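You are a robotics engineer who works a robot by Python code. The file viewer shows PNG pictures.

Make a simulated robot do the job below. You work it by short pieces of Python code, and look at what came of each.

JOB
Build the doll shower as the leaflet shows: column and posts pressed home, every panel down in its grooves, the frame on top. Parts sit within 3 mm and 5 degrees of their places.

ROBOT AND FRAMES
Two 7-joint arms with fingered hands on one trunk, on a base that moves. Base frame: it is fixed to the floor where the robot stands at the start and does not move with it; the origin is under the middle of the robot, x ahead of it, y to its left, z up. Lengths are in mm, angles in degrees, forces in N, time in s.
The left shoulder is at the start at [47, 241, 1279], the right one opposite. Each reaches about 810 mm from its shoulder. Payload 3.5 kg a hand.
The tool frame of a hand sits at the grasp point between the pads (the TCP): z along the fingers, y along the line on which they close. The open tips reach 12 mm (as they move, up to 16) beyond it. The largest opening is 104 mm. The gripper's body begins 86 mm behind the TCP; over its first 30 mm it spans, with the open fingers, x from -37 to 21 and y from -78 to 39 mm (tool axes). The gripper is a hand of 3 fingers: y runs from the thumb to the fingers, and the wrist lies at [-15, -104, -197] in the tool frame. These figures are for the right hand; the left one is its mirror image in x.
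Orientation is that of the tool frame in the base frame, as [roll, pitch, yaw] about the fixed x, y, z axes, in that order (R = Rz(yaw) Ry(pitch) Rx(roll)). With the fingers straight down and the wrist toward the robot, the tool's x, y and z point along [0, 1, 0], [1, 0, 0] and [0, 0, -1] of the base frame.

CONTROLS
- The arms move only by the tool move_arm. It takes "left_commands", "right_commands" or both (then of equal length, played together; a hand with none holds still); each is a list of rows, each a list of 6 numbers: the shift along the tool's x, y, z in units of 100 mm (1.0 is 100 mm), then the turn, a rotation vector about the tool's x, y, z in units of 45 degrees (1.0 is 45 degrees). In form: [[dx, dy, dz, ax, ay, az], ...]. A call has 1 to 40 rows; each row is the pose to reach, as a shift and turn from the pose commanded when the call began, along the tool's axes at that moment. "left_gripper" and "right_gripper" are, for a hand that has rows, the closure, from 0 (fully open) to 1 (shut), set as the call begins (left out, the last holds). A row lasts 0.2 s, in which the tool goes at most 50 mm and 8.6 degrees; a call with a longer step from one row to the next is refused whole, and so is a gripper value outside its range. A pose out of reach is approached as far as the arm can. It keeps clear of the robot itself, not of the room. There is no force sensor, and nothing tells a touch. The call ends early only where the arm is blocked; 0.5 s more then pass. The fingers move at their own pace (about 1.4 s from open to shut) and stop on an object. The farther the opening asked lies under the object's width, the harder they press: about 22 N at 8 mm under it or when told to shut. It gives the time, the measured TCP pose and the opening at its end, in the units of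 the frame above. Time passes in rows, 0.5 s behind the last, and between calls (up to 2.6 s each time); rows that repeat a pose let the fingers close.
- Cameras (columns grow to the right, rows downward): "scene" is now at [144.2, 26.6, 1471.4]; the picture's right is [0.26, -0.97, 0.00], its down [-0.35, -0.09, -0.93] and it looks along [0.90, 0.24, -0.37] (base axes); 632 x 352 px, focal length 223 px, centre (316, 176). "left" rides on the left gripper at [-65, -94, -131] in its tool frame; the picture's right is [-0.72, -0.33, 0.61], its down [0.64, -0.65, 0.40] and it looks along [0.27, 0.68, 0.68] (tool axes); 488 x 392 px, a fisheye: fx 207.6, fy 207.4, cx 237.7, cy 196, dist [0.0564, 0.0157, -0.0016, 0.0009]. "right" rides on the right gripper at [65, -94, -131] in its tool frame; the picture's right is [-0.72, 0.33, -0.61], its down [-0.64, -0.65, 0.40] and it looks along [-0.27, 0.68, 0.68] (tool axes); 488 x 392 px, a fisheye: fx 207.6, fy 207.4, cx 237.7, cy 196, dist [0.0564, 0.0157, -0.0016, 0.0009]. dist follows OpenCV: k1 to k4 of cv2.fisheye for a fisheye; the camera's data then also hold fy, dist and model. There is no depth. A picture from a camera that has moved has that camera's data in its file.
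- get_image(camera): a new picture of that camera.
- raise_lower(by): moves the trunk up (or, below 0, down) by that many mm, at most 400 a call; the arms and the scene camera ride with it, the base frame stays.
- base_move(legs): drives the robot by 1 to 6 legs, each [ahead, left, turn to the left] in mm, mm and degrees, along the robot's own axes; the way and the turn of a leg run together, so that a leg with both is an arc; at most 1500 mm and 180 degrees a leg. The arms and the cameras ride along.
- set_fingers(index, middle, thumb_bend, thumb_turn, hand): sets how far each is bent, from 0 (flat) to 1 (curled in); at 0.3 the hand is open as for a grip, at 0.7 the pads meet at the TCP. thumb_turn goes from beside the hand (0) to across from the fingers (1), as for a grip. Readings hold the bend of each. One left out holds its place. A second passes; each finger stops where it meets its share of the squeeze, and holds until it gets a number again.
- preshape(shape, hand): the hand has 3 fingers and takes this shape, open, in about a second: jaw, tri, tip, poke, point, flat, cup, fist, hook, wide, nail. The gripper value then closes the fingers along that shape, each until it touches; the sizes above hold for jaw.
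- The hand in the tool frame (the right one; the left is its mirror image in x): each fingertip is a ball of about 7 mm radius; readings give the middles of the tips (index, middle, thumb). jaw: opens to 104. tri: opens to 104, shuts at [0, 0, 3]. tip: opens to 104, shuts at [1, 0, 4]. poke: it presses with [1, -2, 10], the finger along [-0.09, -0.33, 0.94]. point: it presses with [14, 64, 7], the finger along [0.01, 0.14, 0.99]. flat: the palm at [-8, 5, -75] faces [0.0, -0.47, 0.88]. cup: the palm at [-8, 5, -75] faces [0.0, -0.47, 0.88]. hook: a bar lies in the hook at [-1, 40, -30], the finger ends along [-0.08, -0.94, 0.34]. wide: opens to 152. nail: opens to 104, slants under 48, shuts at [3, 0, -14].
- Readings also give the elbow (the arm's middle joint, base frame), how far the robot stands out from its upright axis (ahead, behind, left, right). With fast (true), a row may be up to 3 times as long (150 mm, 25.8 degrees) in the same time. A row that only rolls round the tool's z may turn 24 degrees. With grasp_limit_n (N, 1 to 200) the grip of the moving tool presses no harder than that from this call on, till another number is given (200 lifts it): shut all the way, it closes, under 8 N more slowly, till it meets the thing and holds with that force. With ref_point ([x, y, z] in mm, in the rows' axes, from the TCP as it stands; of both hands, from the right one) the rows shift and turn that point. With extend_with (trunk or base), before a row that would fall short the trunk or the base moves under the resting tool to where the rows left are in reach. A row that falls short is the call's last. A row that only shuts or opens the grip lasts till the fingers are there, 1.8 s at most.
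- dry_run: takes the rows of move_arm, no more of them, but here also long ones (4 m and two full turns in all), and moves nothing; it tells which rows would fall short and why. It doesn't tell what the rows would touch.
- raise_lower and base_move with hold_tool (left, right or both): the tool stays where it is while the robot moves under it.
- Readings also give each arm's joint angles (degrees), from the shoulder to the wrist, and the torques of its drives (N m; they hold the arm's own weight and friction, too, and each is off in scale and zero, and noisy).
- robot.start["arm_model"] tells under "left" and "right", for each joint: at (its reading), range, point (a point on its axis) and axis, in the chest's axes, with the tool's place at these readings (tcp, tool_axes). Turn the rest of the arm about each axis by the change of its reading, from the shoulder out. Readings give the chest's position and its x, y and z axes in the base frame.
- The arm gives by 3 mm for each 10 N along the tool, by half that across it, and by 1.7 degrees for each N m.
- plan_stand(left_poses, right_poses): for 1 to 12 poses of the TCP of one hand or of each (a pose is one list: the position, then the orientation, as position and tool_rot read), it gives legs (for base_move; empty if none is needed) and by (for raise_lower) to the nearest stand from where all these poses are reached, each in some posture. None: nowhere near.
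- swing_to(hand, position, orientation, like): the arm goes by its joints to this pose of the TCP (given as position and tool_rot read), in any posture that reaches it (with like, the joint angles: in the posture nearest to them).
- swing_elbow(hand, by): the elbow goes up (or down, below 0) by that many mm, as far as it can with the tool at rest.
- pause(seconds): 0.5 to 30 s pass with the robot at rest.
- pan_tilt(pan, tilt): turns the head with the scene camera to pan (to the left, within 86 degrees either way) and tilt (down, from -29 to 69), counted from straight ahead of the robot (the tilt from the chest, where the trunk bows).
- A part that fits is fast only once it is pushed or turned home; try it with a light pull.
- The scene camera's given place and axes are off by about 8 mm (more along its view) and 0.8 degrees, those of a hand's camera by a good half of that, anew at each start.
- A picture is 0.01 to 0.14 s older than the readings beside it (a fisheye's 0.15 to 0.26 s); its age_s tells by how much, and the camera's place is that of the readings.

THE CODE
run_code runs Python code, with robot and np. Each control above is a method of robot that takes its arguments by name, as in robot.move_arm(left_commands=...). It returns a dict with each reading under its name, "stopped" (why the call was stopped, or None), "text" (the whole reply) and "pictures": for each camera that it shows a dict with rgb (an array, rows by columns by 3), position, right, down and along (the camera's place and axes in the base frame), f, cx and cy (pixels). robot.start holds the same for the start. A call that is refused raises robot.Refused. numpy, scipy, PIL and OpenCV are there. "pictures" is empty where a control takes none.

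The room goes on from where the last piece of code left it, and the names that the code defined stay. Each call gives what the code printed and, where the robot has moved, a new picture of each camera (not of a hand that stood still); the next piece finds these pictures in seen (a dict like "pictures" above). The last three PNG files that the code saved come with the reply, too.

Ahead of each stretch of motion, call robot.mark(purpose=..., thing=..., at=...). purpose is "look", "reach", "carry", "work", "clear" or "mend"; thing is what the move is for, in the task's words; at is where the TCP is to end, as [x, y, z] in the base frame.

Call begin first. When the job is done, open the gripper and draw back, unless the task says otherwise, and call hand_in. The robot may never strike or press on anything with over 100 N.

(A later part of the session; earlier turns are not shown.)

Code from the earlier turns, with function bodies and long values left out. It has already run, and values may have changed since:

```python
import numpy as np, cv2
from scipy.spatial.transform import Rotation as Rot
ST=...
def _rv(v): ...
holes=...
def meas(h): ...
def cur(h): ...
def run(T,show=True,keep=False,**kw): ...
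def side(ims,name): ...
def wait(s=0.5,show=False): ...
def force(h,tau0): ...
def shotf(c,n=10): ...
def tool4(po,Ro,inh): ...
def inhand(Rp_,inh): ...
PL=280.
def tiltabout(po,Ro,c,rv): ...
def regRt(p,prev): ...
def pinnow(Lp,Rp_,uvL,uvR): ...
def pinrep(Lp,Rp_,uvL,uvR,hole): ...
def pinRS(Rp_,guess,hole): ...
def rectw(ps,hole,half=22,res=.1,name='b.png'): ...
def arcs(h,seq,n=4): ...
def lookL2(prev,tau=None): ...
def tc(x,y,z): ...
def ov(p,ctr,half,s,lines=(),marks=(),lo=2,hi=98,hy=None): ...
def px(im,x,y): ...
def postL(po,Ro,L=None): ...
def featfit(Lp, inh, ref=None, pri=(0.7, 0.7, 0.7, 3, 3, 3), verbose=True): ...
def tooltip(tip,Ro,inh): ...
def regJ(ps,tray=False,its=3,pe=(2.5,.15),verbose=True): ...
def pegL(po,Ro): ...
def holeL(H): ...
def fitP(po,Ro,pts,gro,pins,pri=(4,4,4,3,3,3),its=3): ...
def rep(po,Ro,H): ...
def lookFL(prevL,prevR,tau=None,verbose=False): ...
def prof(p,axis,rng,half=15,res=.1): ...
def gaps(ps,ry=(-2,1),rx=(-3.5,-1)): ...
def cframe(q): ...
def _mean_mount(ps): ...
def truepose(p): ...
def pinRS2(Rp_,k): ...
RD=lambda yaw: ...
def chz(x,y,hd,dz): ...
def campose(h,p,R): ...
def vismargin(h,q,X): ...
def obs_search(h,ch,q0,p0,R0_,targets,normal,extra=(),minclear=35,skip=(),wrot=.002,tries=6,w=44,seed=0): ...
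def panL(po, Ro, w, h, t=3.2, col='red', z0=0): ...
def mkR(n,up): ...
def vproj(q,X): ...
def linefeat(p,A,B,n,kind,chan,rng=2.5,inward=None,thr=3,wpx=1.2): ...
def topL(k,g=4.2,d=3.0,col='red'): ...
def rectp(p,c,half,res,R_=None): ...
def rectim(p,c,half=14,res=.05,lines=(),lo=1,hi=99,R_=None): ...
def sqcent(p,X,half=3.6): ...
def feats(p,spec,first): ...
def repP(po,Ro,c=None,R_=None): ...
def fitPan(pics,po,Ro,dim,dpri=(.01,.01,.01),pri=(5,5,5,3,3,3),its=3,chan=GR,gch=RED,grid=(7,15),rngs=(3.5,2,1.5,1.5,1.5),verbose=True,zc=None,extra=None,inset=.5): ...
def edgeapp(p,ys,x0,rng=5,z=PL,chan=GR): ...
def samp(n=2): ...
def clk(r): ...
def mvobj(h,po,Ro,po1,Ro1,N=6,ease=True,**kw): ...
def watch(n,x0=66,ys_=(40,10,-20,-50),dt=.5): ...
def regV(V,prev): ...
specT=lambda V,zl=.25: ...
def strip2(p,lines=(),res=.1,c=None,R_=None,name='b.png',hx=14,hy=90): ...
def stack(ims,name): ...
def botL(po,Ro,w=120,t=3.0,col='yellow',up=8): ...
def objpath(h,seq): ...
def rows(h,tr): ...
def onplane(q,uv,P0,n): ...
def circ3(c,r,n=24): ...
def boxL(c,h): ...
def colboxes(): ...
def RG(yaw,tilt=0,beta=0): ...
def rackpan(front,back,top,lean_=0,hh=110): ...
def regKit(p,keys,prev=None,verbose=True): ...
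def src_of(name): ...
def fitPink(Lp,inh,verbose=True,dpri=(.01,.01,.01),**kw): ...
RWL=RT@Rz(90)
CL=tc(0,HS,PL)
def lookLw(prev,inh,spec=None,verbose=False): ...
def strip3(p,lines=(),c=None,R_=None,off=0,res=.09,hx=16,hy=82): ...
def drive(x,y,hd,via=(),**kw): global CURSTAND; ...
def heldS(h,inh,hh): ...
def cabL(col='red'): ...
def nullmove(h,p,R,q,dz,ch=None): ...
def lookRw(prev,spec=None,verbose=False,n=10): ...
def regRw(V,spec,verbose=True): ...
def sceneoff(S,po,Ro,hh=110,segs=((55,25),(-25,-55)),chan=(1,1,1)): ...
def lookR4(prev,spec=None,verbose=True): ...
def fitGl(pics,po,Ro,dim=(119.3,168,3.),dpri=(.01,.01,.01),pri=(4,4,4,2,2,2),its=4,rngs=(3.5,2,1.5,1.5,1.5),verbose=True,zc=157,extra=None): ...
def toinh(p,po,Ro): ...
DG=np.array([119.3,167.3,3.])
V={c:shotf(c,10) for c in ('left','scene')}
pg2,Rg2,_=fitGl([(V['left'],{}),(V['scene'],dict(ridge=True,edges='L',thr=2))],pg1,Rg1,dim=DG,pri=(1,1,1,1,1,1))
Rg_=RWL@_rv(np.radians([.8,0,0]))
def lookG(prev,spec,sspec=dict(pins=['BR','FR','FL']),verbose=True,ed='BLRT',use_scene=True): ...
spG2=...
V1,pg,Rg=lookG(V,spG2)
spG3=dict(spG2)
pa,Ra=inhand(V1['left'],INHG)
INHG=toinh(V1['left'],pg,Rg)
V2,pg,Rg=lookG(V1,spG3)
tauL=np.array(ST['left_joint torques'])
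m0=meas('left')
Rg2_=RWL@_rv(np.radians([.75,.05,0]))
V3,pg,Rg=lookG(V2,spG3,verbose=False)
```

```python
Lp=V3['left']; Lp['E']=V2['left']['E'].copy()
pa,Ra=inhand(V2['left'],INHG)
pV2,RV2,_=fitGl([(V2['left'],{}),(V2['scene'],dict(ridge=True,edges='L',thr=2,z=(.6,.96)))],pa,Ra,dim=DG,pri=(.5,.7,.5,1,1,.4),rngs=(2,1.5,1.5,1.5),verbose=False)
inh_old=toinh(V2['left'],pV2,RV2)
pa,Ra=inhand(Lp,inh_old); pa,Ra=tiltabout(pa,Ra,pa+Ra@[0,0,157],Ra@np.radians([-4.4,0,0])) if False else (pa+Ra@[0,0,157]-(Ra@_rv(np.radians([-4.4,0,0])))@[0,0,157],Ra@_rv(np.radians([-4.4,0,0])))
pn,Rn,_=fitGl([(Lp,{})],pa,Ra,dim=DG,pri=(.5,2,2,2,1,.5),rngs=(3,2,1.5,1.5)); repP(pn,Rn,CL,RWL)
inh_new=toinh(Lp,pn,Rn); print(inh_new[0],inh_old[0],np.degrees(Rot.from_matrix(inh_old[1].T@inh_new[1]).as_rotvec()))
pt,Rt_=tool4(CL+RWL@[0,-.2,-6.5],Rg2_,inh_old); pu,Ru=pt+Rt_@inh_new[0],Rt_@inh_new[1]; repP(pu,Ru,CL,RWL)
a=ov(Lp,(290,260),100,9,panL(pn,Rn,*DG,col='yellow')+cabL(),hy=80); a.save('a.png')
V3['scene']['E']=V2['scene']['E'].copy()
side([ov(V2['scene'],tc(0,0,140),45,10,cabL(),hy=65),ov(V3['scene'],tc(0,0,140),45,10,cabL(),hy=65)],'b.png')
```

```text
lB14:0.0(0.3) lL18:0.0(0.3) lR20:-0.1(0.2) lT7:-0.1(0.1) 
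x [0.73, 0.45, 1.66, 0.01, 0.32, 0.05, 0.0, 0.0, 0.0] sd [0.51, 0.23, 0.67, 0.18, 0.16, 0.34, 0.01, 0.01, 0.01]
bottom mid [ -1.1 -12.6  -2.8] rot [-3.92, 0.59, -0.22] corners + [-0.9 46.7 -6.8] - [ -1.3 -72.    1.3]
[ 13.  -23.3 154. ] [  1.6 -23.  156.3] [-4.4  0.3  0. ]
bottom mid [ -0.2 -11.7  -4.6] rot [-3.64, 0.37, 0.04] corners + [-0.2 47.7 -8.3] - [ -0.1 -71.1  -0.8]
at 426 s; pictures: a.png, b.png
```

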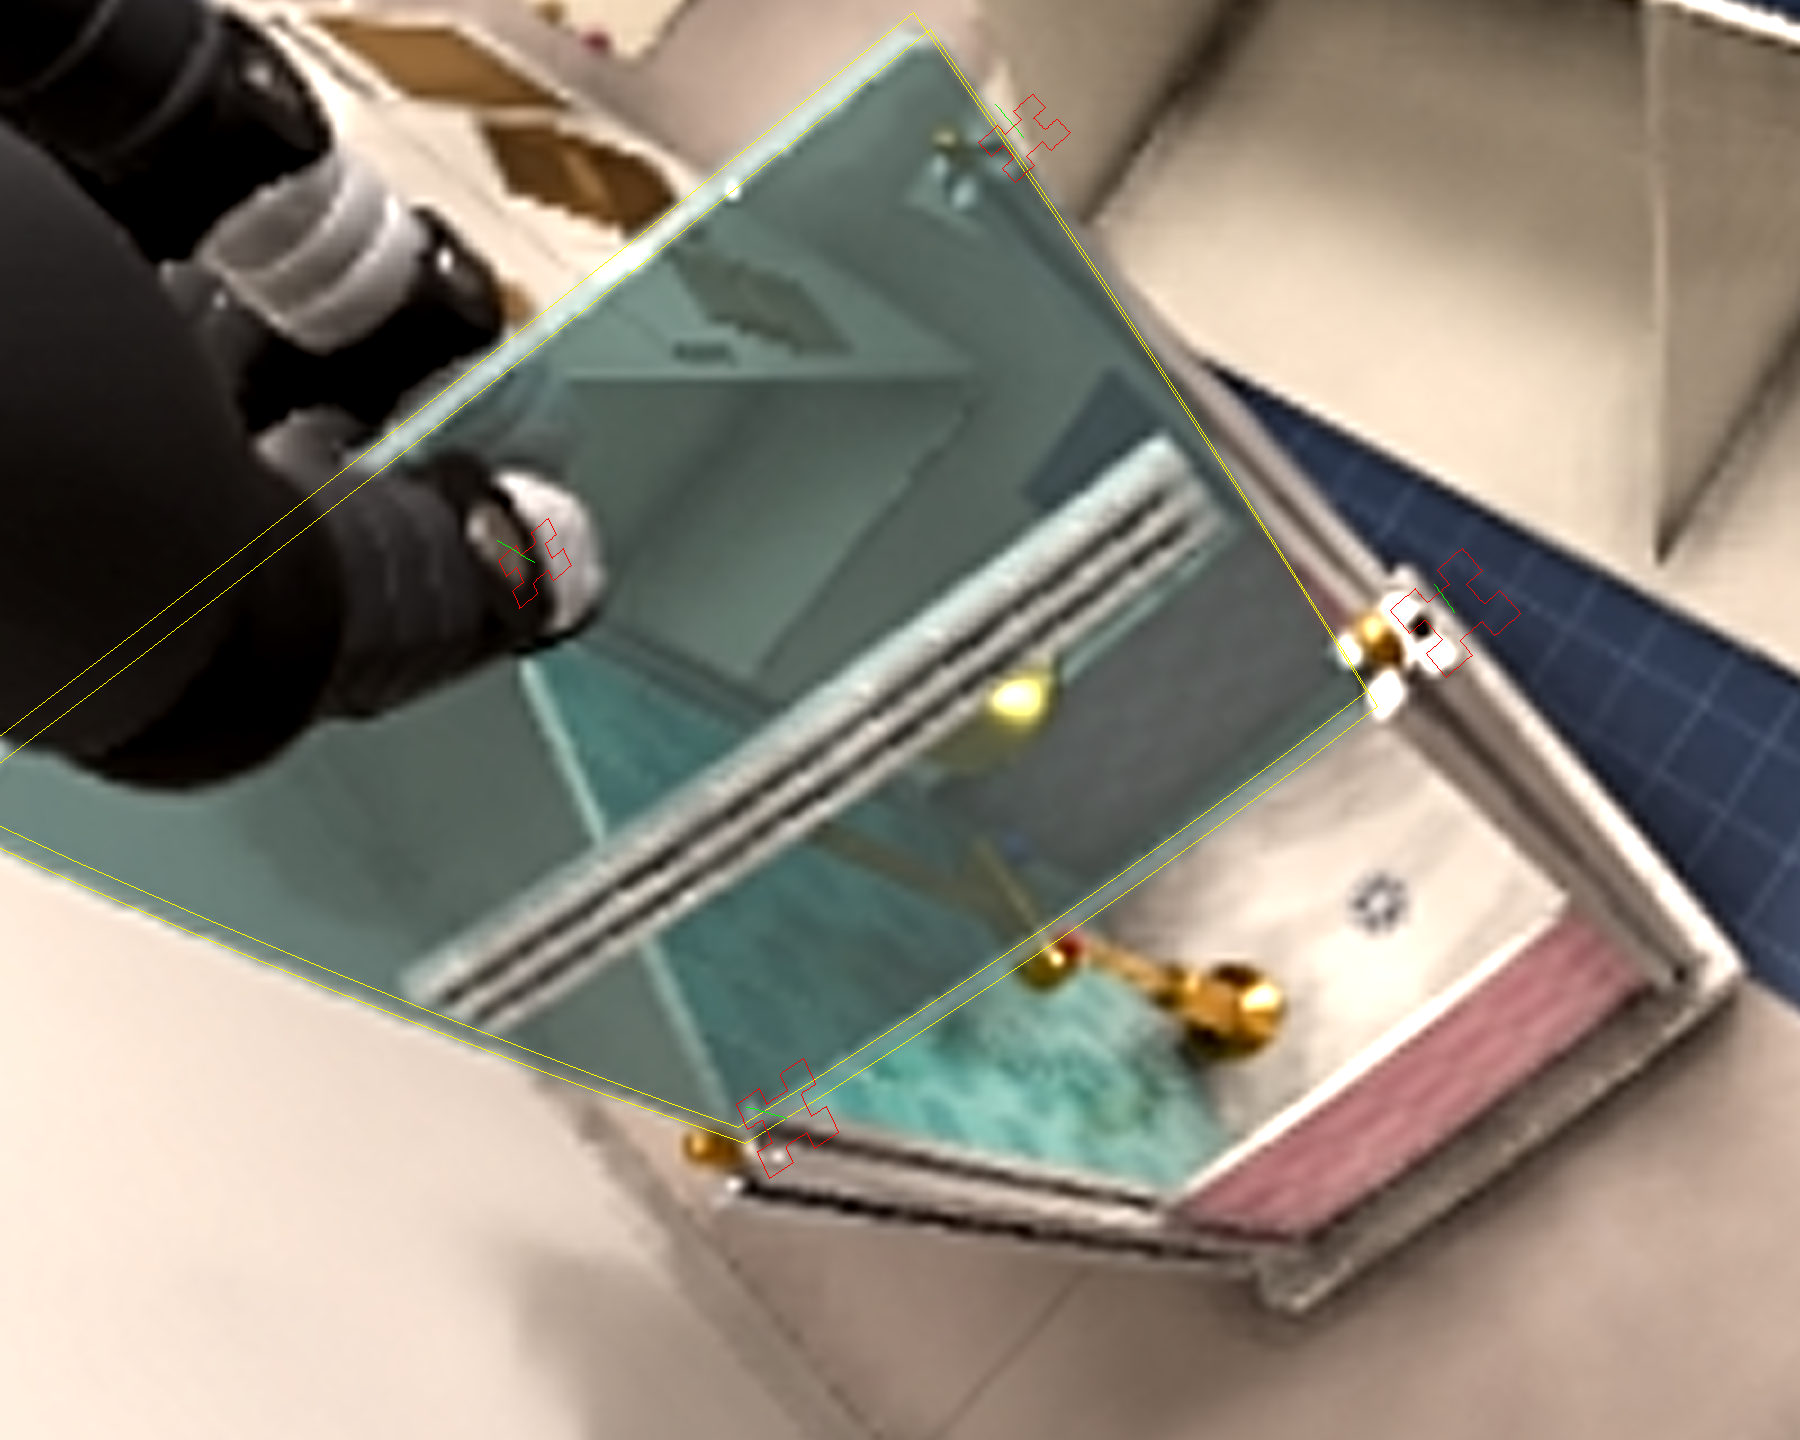

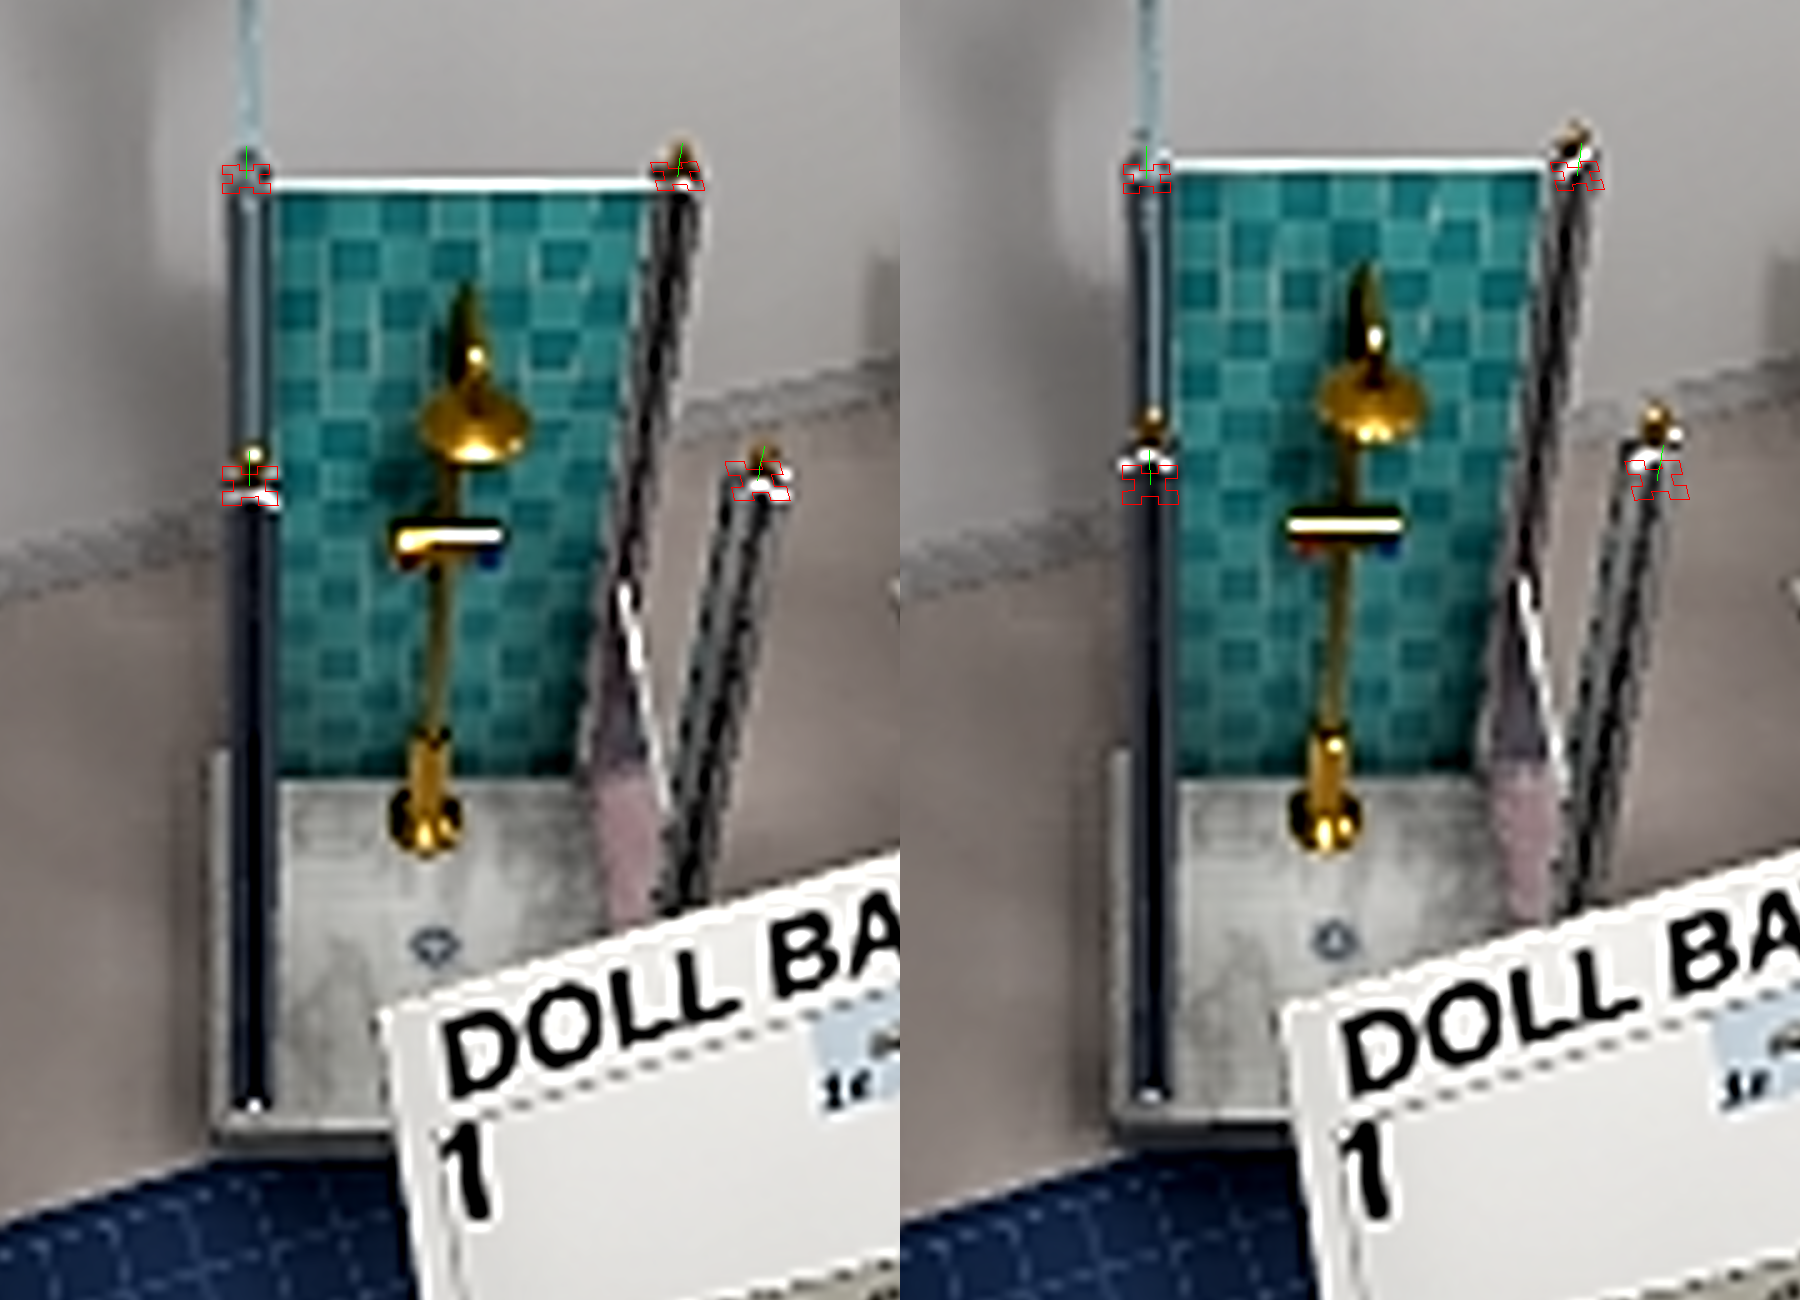

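```python
robot.mark(purpose='mend',thing='glass panel (left side)',at=[round(float(a)) for a in cur('left')[0]+RWL@[0,11,3]])
tgt=(CL+RWL@[0.2,0,-0.8],RWL@_rv(np.radians([-3.0,0.1,0.15])))
mvobj('left',pu,Ru,*tgt,N=9)
wait(1.0); print('F',force('left',tauL))
INHG=inh_new
V4,pg,Rg=lookG(V2,spG3,verbose=True); print(toinh(V4['left'],pg,Rg)[0],INHG[0])
```

```text
F [-0.  -0.5 -0.6]
left E [1.34, 2.35, 1.24, 0.28, -0.44, 0.12] pts [[-0.0, -0.1], [-0.1, -0.2], [0.7, 0.3], [0.3, 0.1], [0.1, -0.1], [-0.1, 0.3]] lines [(14, -0.2), (14, 0.1), (10, 0.1), (22, -0.2)]
scene E [-0.42, 0.65, -0.25, -0.01, -0.01, 0.01] pts [[0.1, -0.4], [-0.1, 0.4], [-0.0, -0.0]] lines []
lB13:0.1(0.2) lL20:0.0(0.4) lR20:-0.0(0.1) lT7:0.0(0.1) 
x [0.41, -0.21, -0.16, 0.21, 0.38, -0.46, 0.0, -0.0, -0.0] sd [0.32, 0.22, 0.42, 0.17, 0.12, 0.29, 0.01, 0.01, 0.01]
bottom mid [-0.6 -0.6 -1.7] rot [-3.27, 0.38, -0.19] corners + [-0.4 58.8 -5.1] - [ -0.7 -60.1   1.7]
lB13:0.1(0.4) lL20:0.0(0.4) lR20:-0.1(0.1) lT7:0.0(0.2) sL20:0.1(0.1) 
x [-0.21, -0.12, -1.04, 0.2, 0.24, 0.06, 0.0, -0.0, 0.0] sd [0.23, 0.22, 0.31, 0.18, 0.12, 0.18, 0.01, 0.01, 0.01]
bottom mid [-0.8 -0.6 -2.6] rot [-3.28, 0.25, 0.33] corners + [-1.1 58.8 -6. ] - [ -0.4 -60.    0.8]
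[ 12.7 -22.5 155.2] [ 13.  -23.3 154. ]
at 429 s; pictures: scene, left, a.png, b.png
```

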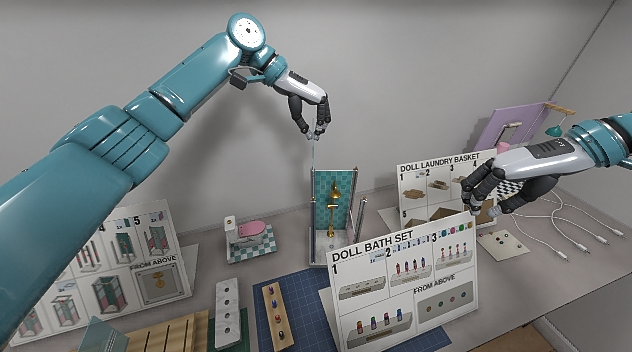

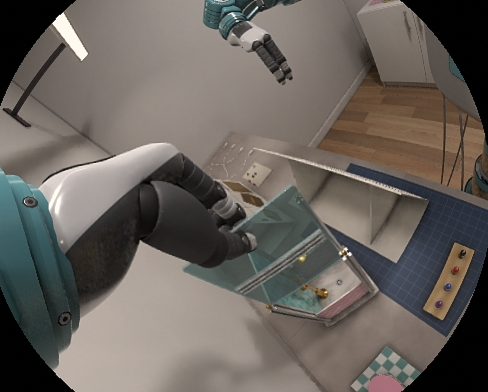

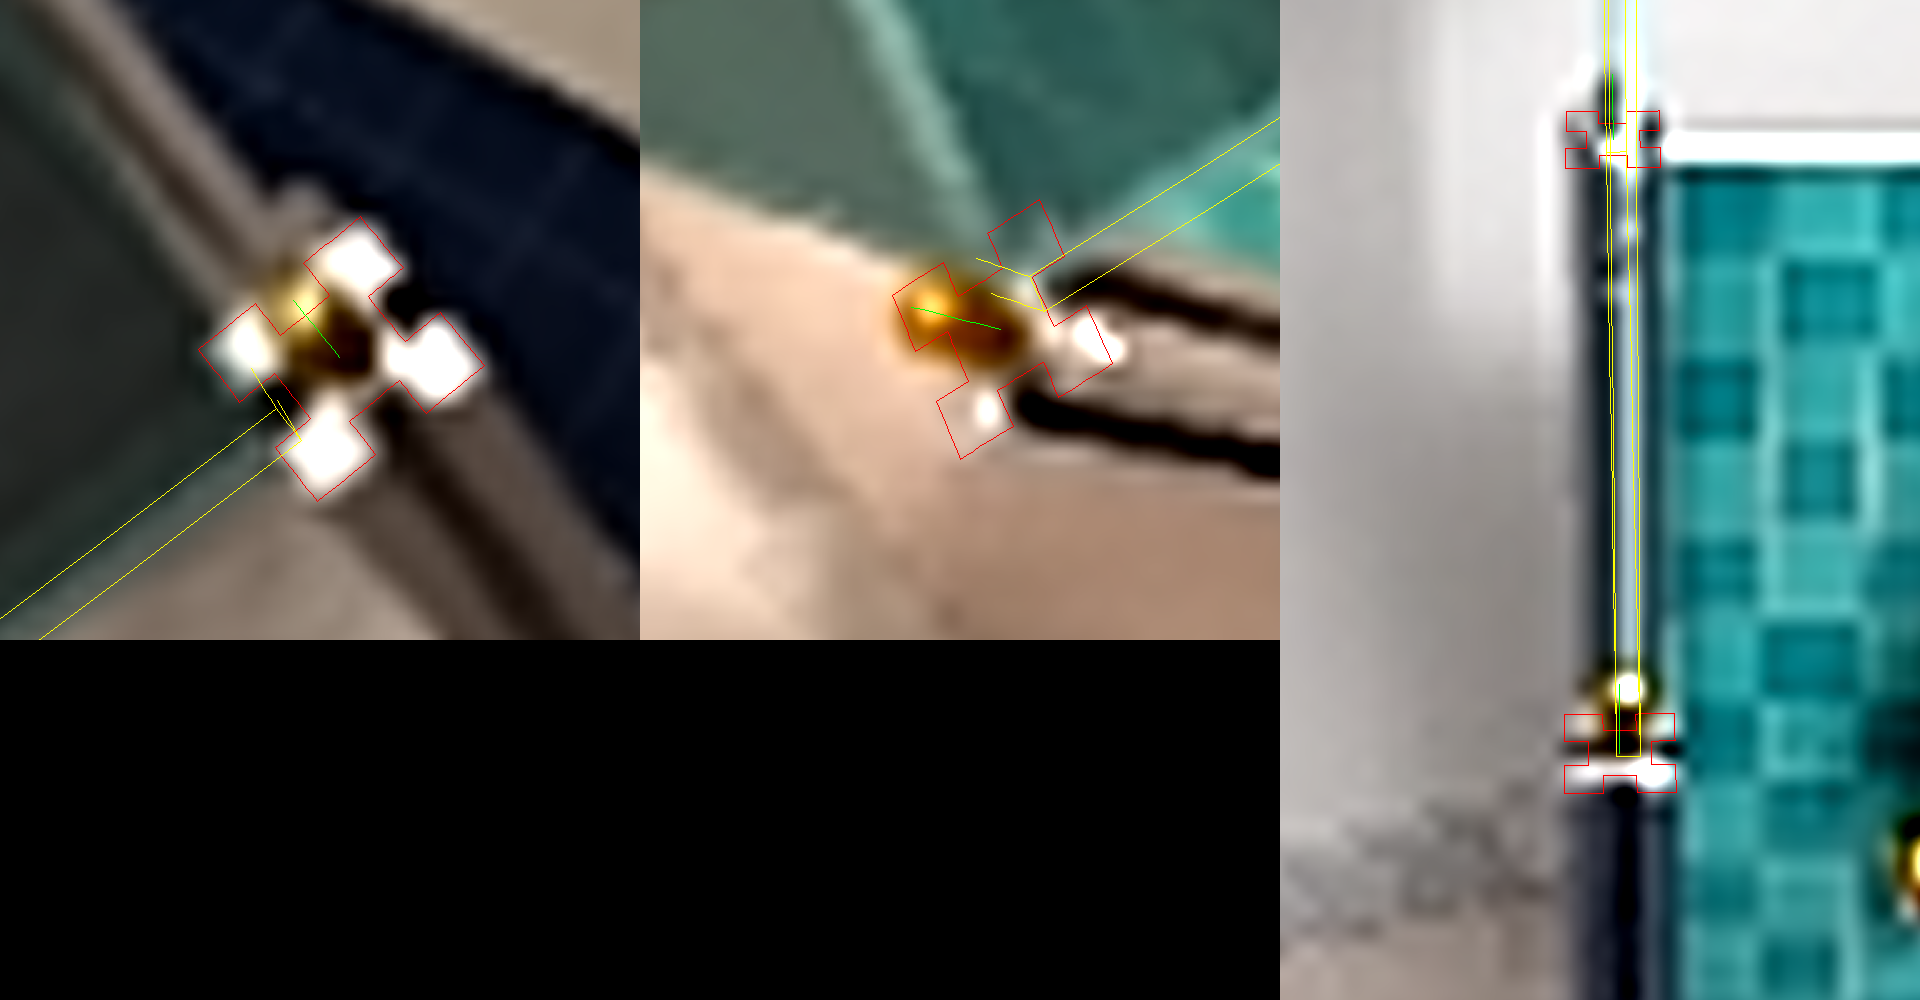

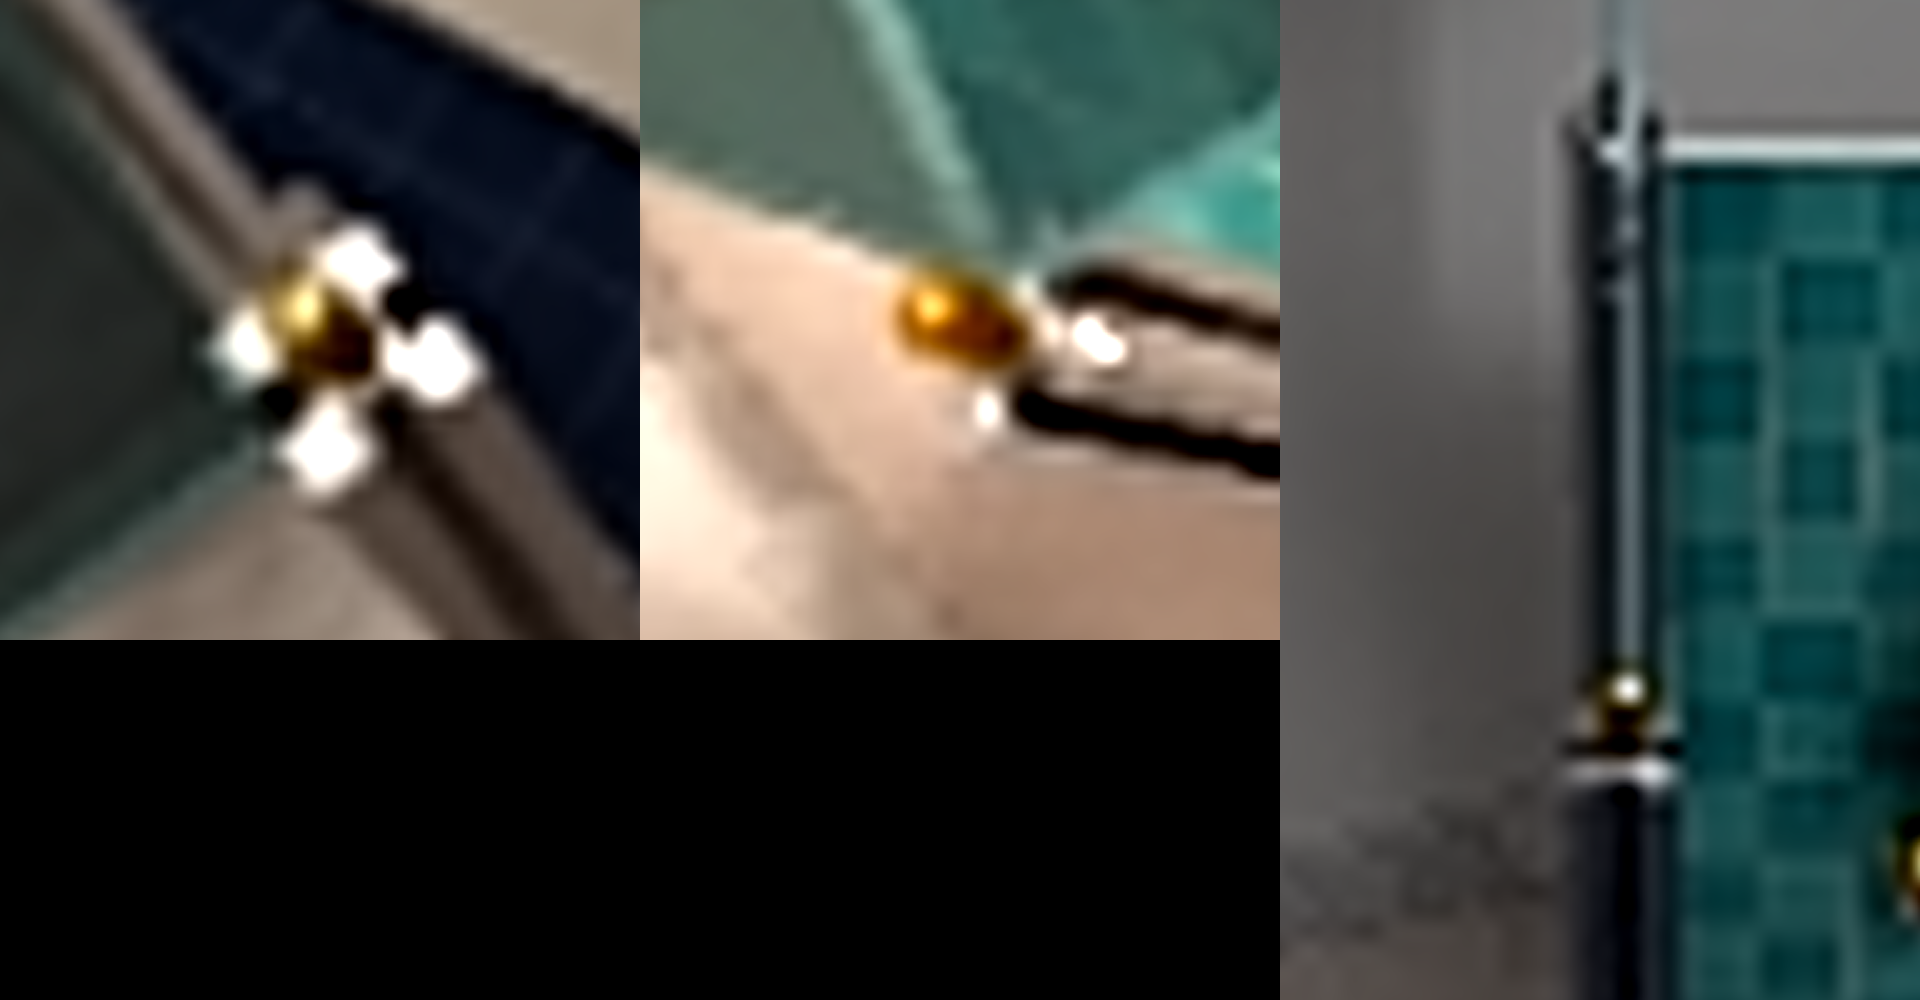

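```python
pm_=(pg+0)+[0,0,.4]
INHG=toinh(V4['left'],pm_,Rg)
mvobj('left',pg,Rg,pg+RWL@[0.85,1.0,0.3],Rg@_rv(np.radians([0.6,0,0.05])),N=3)
wait(0.8); print('F',force('left',tauL))
V5,pg,Rg=lookG(V4,spG3,verbose=True); print(toinh(V5['left'],pg,Rg)[0],INHG[0])
```

```text
F [ 0.3  0.9 -0.8]
left E [0.52, 1.94, 2.05, 0.22, -0.52, 0.06] pts [[-0.0, -0.3], [0.0, -0.2], [0.7, 0.3], [0.3, -0.0], [-0.1, 0.1], [0.1, 0.2]] lines [(14, -0.3), (14, 0.2), (10, 0.1), (22, -0.3)]
scene E [-0.31, 0.55, -0.11, -0.01, -0.01, 0.02] pts [[0.0, -0.3], [-0.1, 0.5], [0.0, -0.2]] lines []
lB14:-0.0(0.4) lL20:0.1(0.5) lR20:-0.0(0.1) lT7:-0.0(0.1) 
x [0.23, -0.14, 0.01, -0.62, 0.26, -0.21, 0.0, -0.0, 0.0] sd [0.29, 0.23, 0.37, 0.18, 0.12, 0.26, 0.01, 0.01, 0.01]
bottom mid [-0.7 -0.7 -2.2] rot [-2.99, 0.51, 0.03] corners + [-0.7 58.7 -5.3] - [ -0.6 -60.1   0.9]
lB14:0.0(0.5) lL20:0.1(0.5) lR20:-0.0(0.1) lT7:-0.0(0.2) sL20:0.1(0.0) 
x [-0.1, -0.07, -0.43, -0.65, 0.19, 0.08, 0.0, -0.0, 0.0] sd [0.22, 0.22, 0.29, 0.19, 0.12, 0.18, 0.01, 0.01, 0.01]
bottom mid [-0.8 -0.7 -2.6] rot [-3.01, 0.45, 0.31] corners + [-1.1 58.7 -5.8] - [ -0.5 -60.1   0.5]
[ 14.6 -22.  155.2] [ 12.7 -22.5 154.8]
at 430 s; pictures: scene, a.png, b.png
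```

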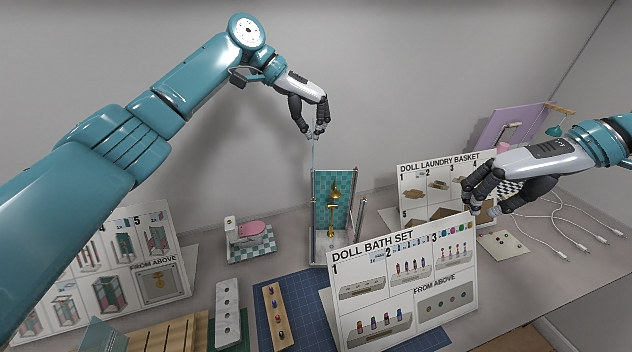

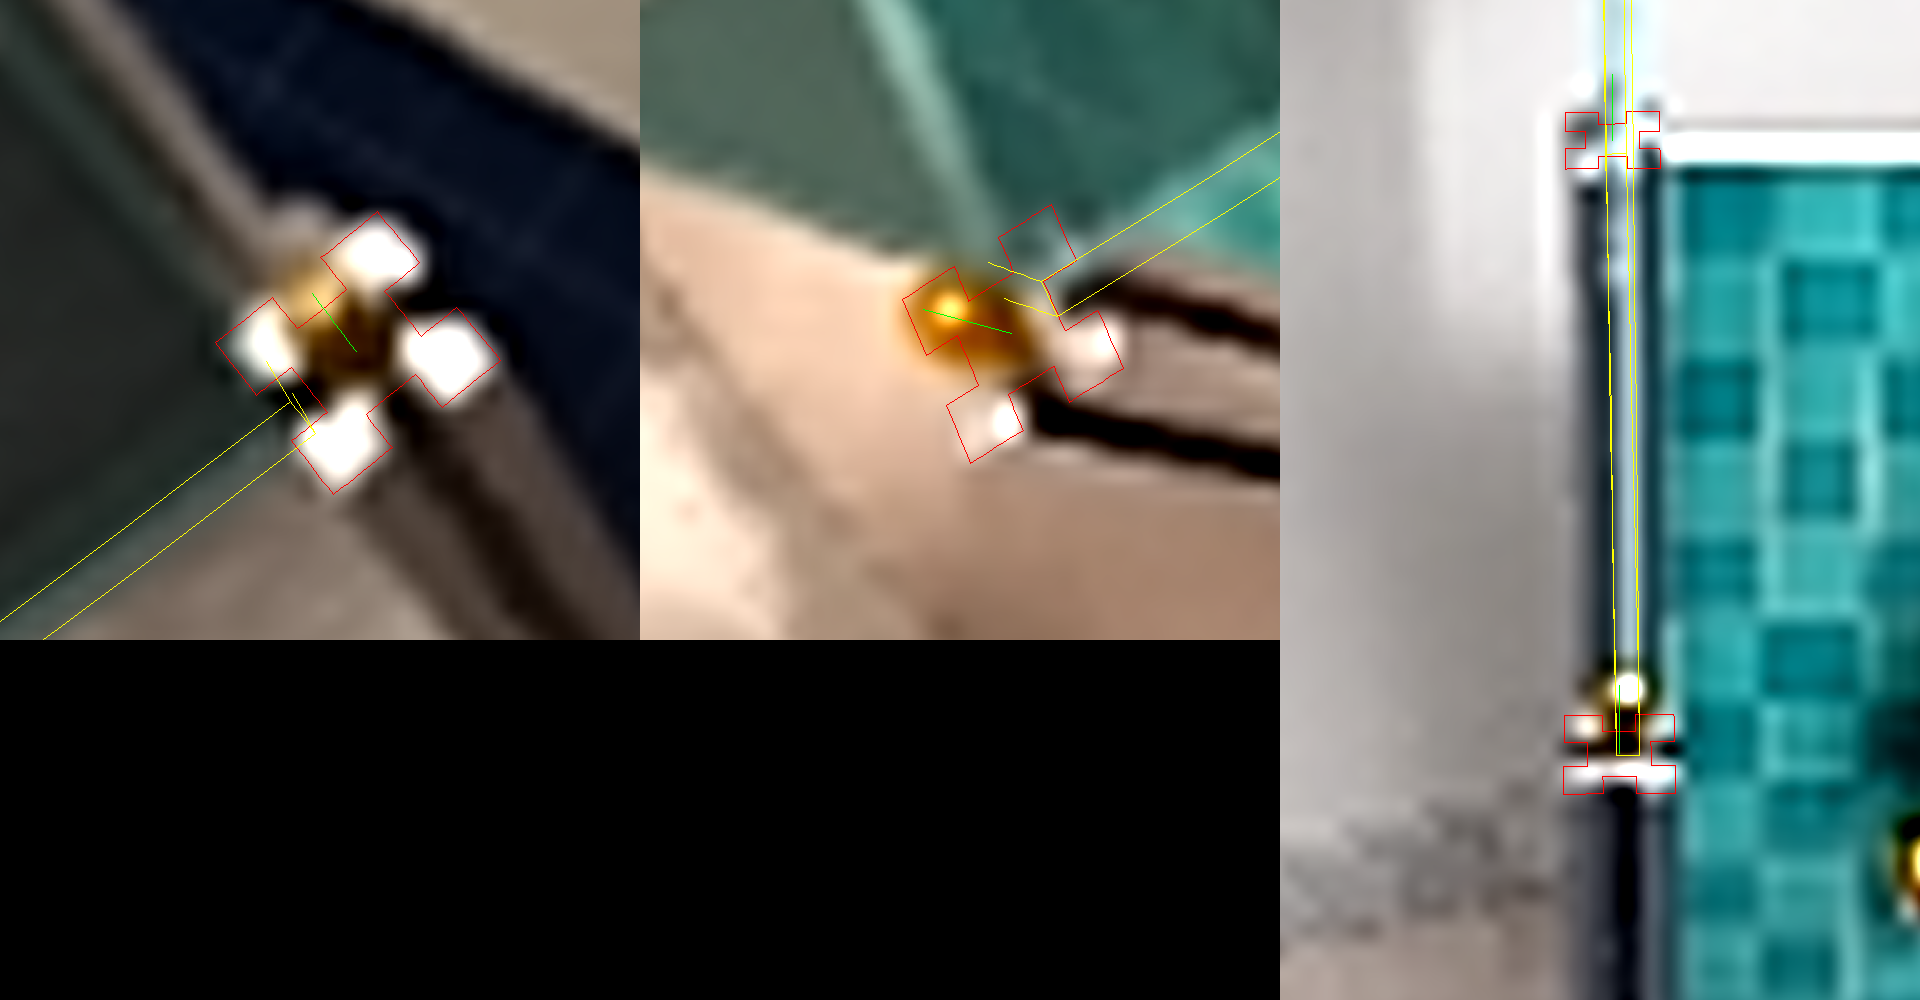

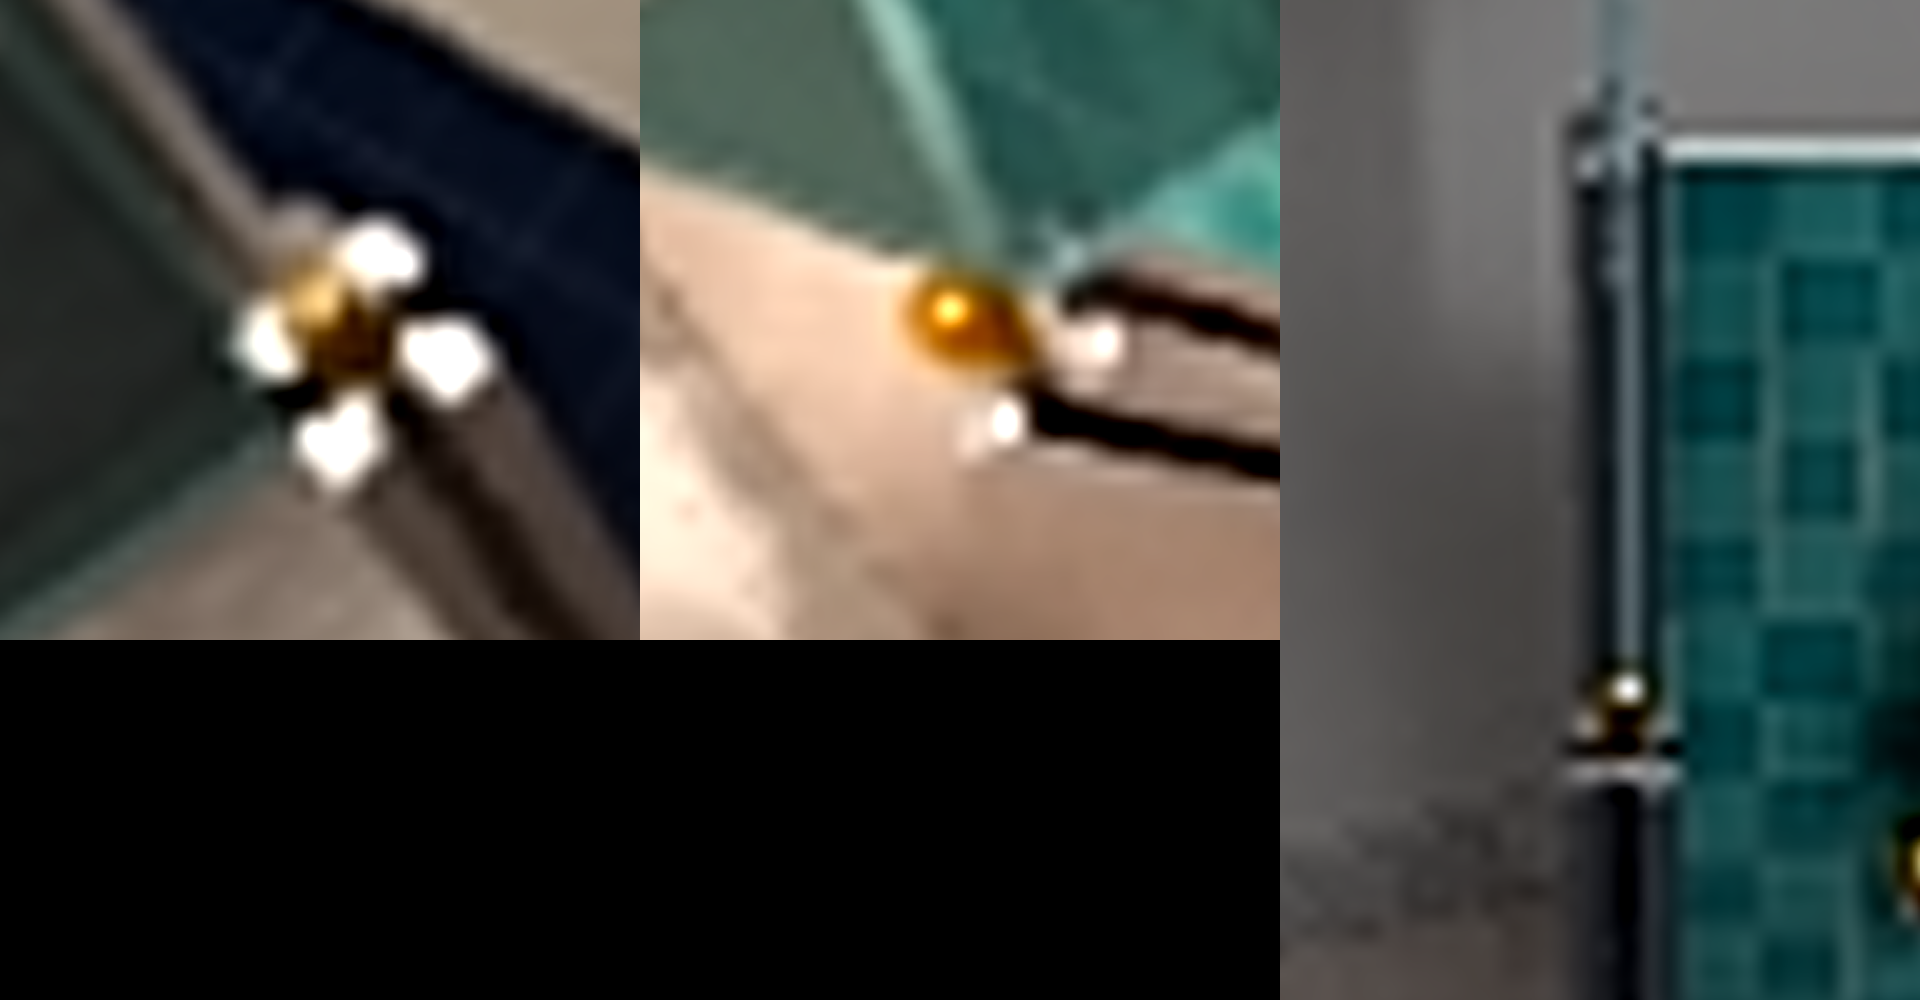

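```python
INHG=toinh(V5['left'],pg,Rg)
mvobj('left',pg,Rg,pg+RWL@[0.2,0,2.3],Rg,N=2)
wait(0.8); print('F',force('left',tauL))
V6,pg,Rg=lookG(V5,spG3,verbose=True); print(toinh(V6['left'],pg,Rg)[0],INHG[0])
```

```text
F [-0.2 -0.2 -0.3]
left E [1.21, 2.55, 1.57, 0.28, -0.35, 0.0] pts [[-0.1, -0.1], [0.1, -0.1], [0.7, 0.3], [0.3, -0.0], [-0.2, 0.1], [0.2, 0.2]] lines [(14, -0.3), (13, 0.2), (10, 0.1), (22, -0.3)]
scene E [-0.48, 0.96, -0.38, -0.02, -0.01, 0.01] pts [[0.1, -0.4], [-0.1, 0.4], [-0.1, 0.1]] lines []
lB14:0.1(0.2) lL16:0.1(0.4) lR20:-0.1(0.2) lT7:-0.0(0.0) 
x [0.45, -0.11, 0.82, 0.85, -0.39, 0.27, 0.0, 0.0, 0.0] sd [0.44, 0.21, 0.59, 0.17, 0.14, 0.32, 0.01, 0.01, 0.01]
bottom mid [0.9 1.2 0.4] rot [-2.09, 0.03, 0.65] corners + [ 0.2 60.7 -1.8] - [  1.6 -58.2   2.5]
lB14:0.1(0.3) lL16:0.1(0.4) lR20:-0.2(0.2) lT7:-0.0(0.1) sL20:0.1(0.1) 
x [0.16, -0.07, 0.41, 0.84, -0.45, 0.5, 0.0, 0.0, 0.0] sd [0.22, 0.21, 0.27, 0.17, 0.11, 0.2, 0.01, 0.01, 0.01]
bottom mid [ 0.8  1.2 -0. ] rot [-2.1, -0.03, 0.89] corners + [-0.1 60.7 -2.2] - [  1.7 -58.2   2.1]
[ 12.3 -23.2 154.8] [ 14.6 -22.  155.2]
at 432 s; pictures: scene, a.png, b.png
```

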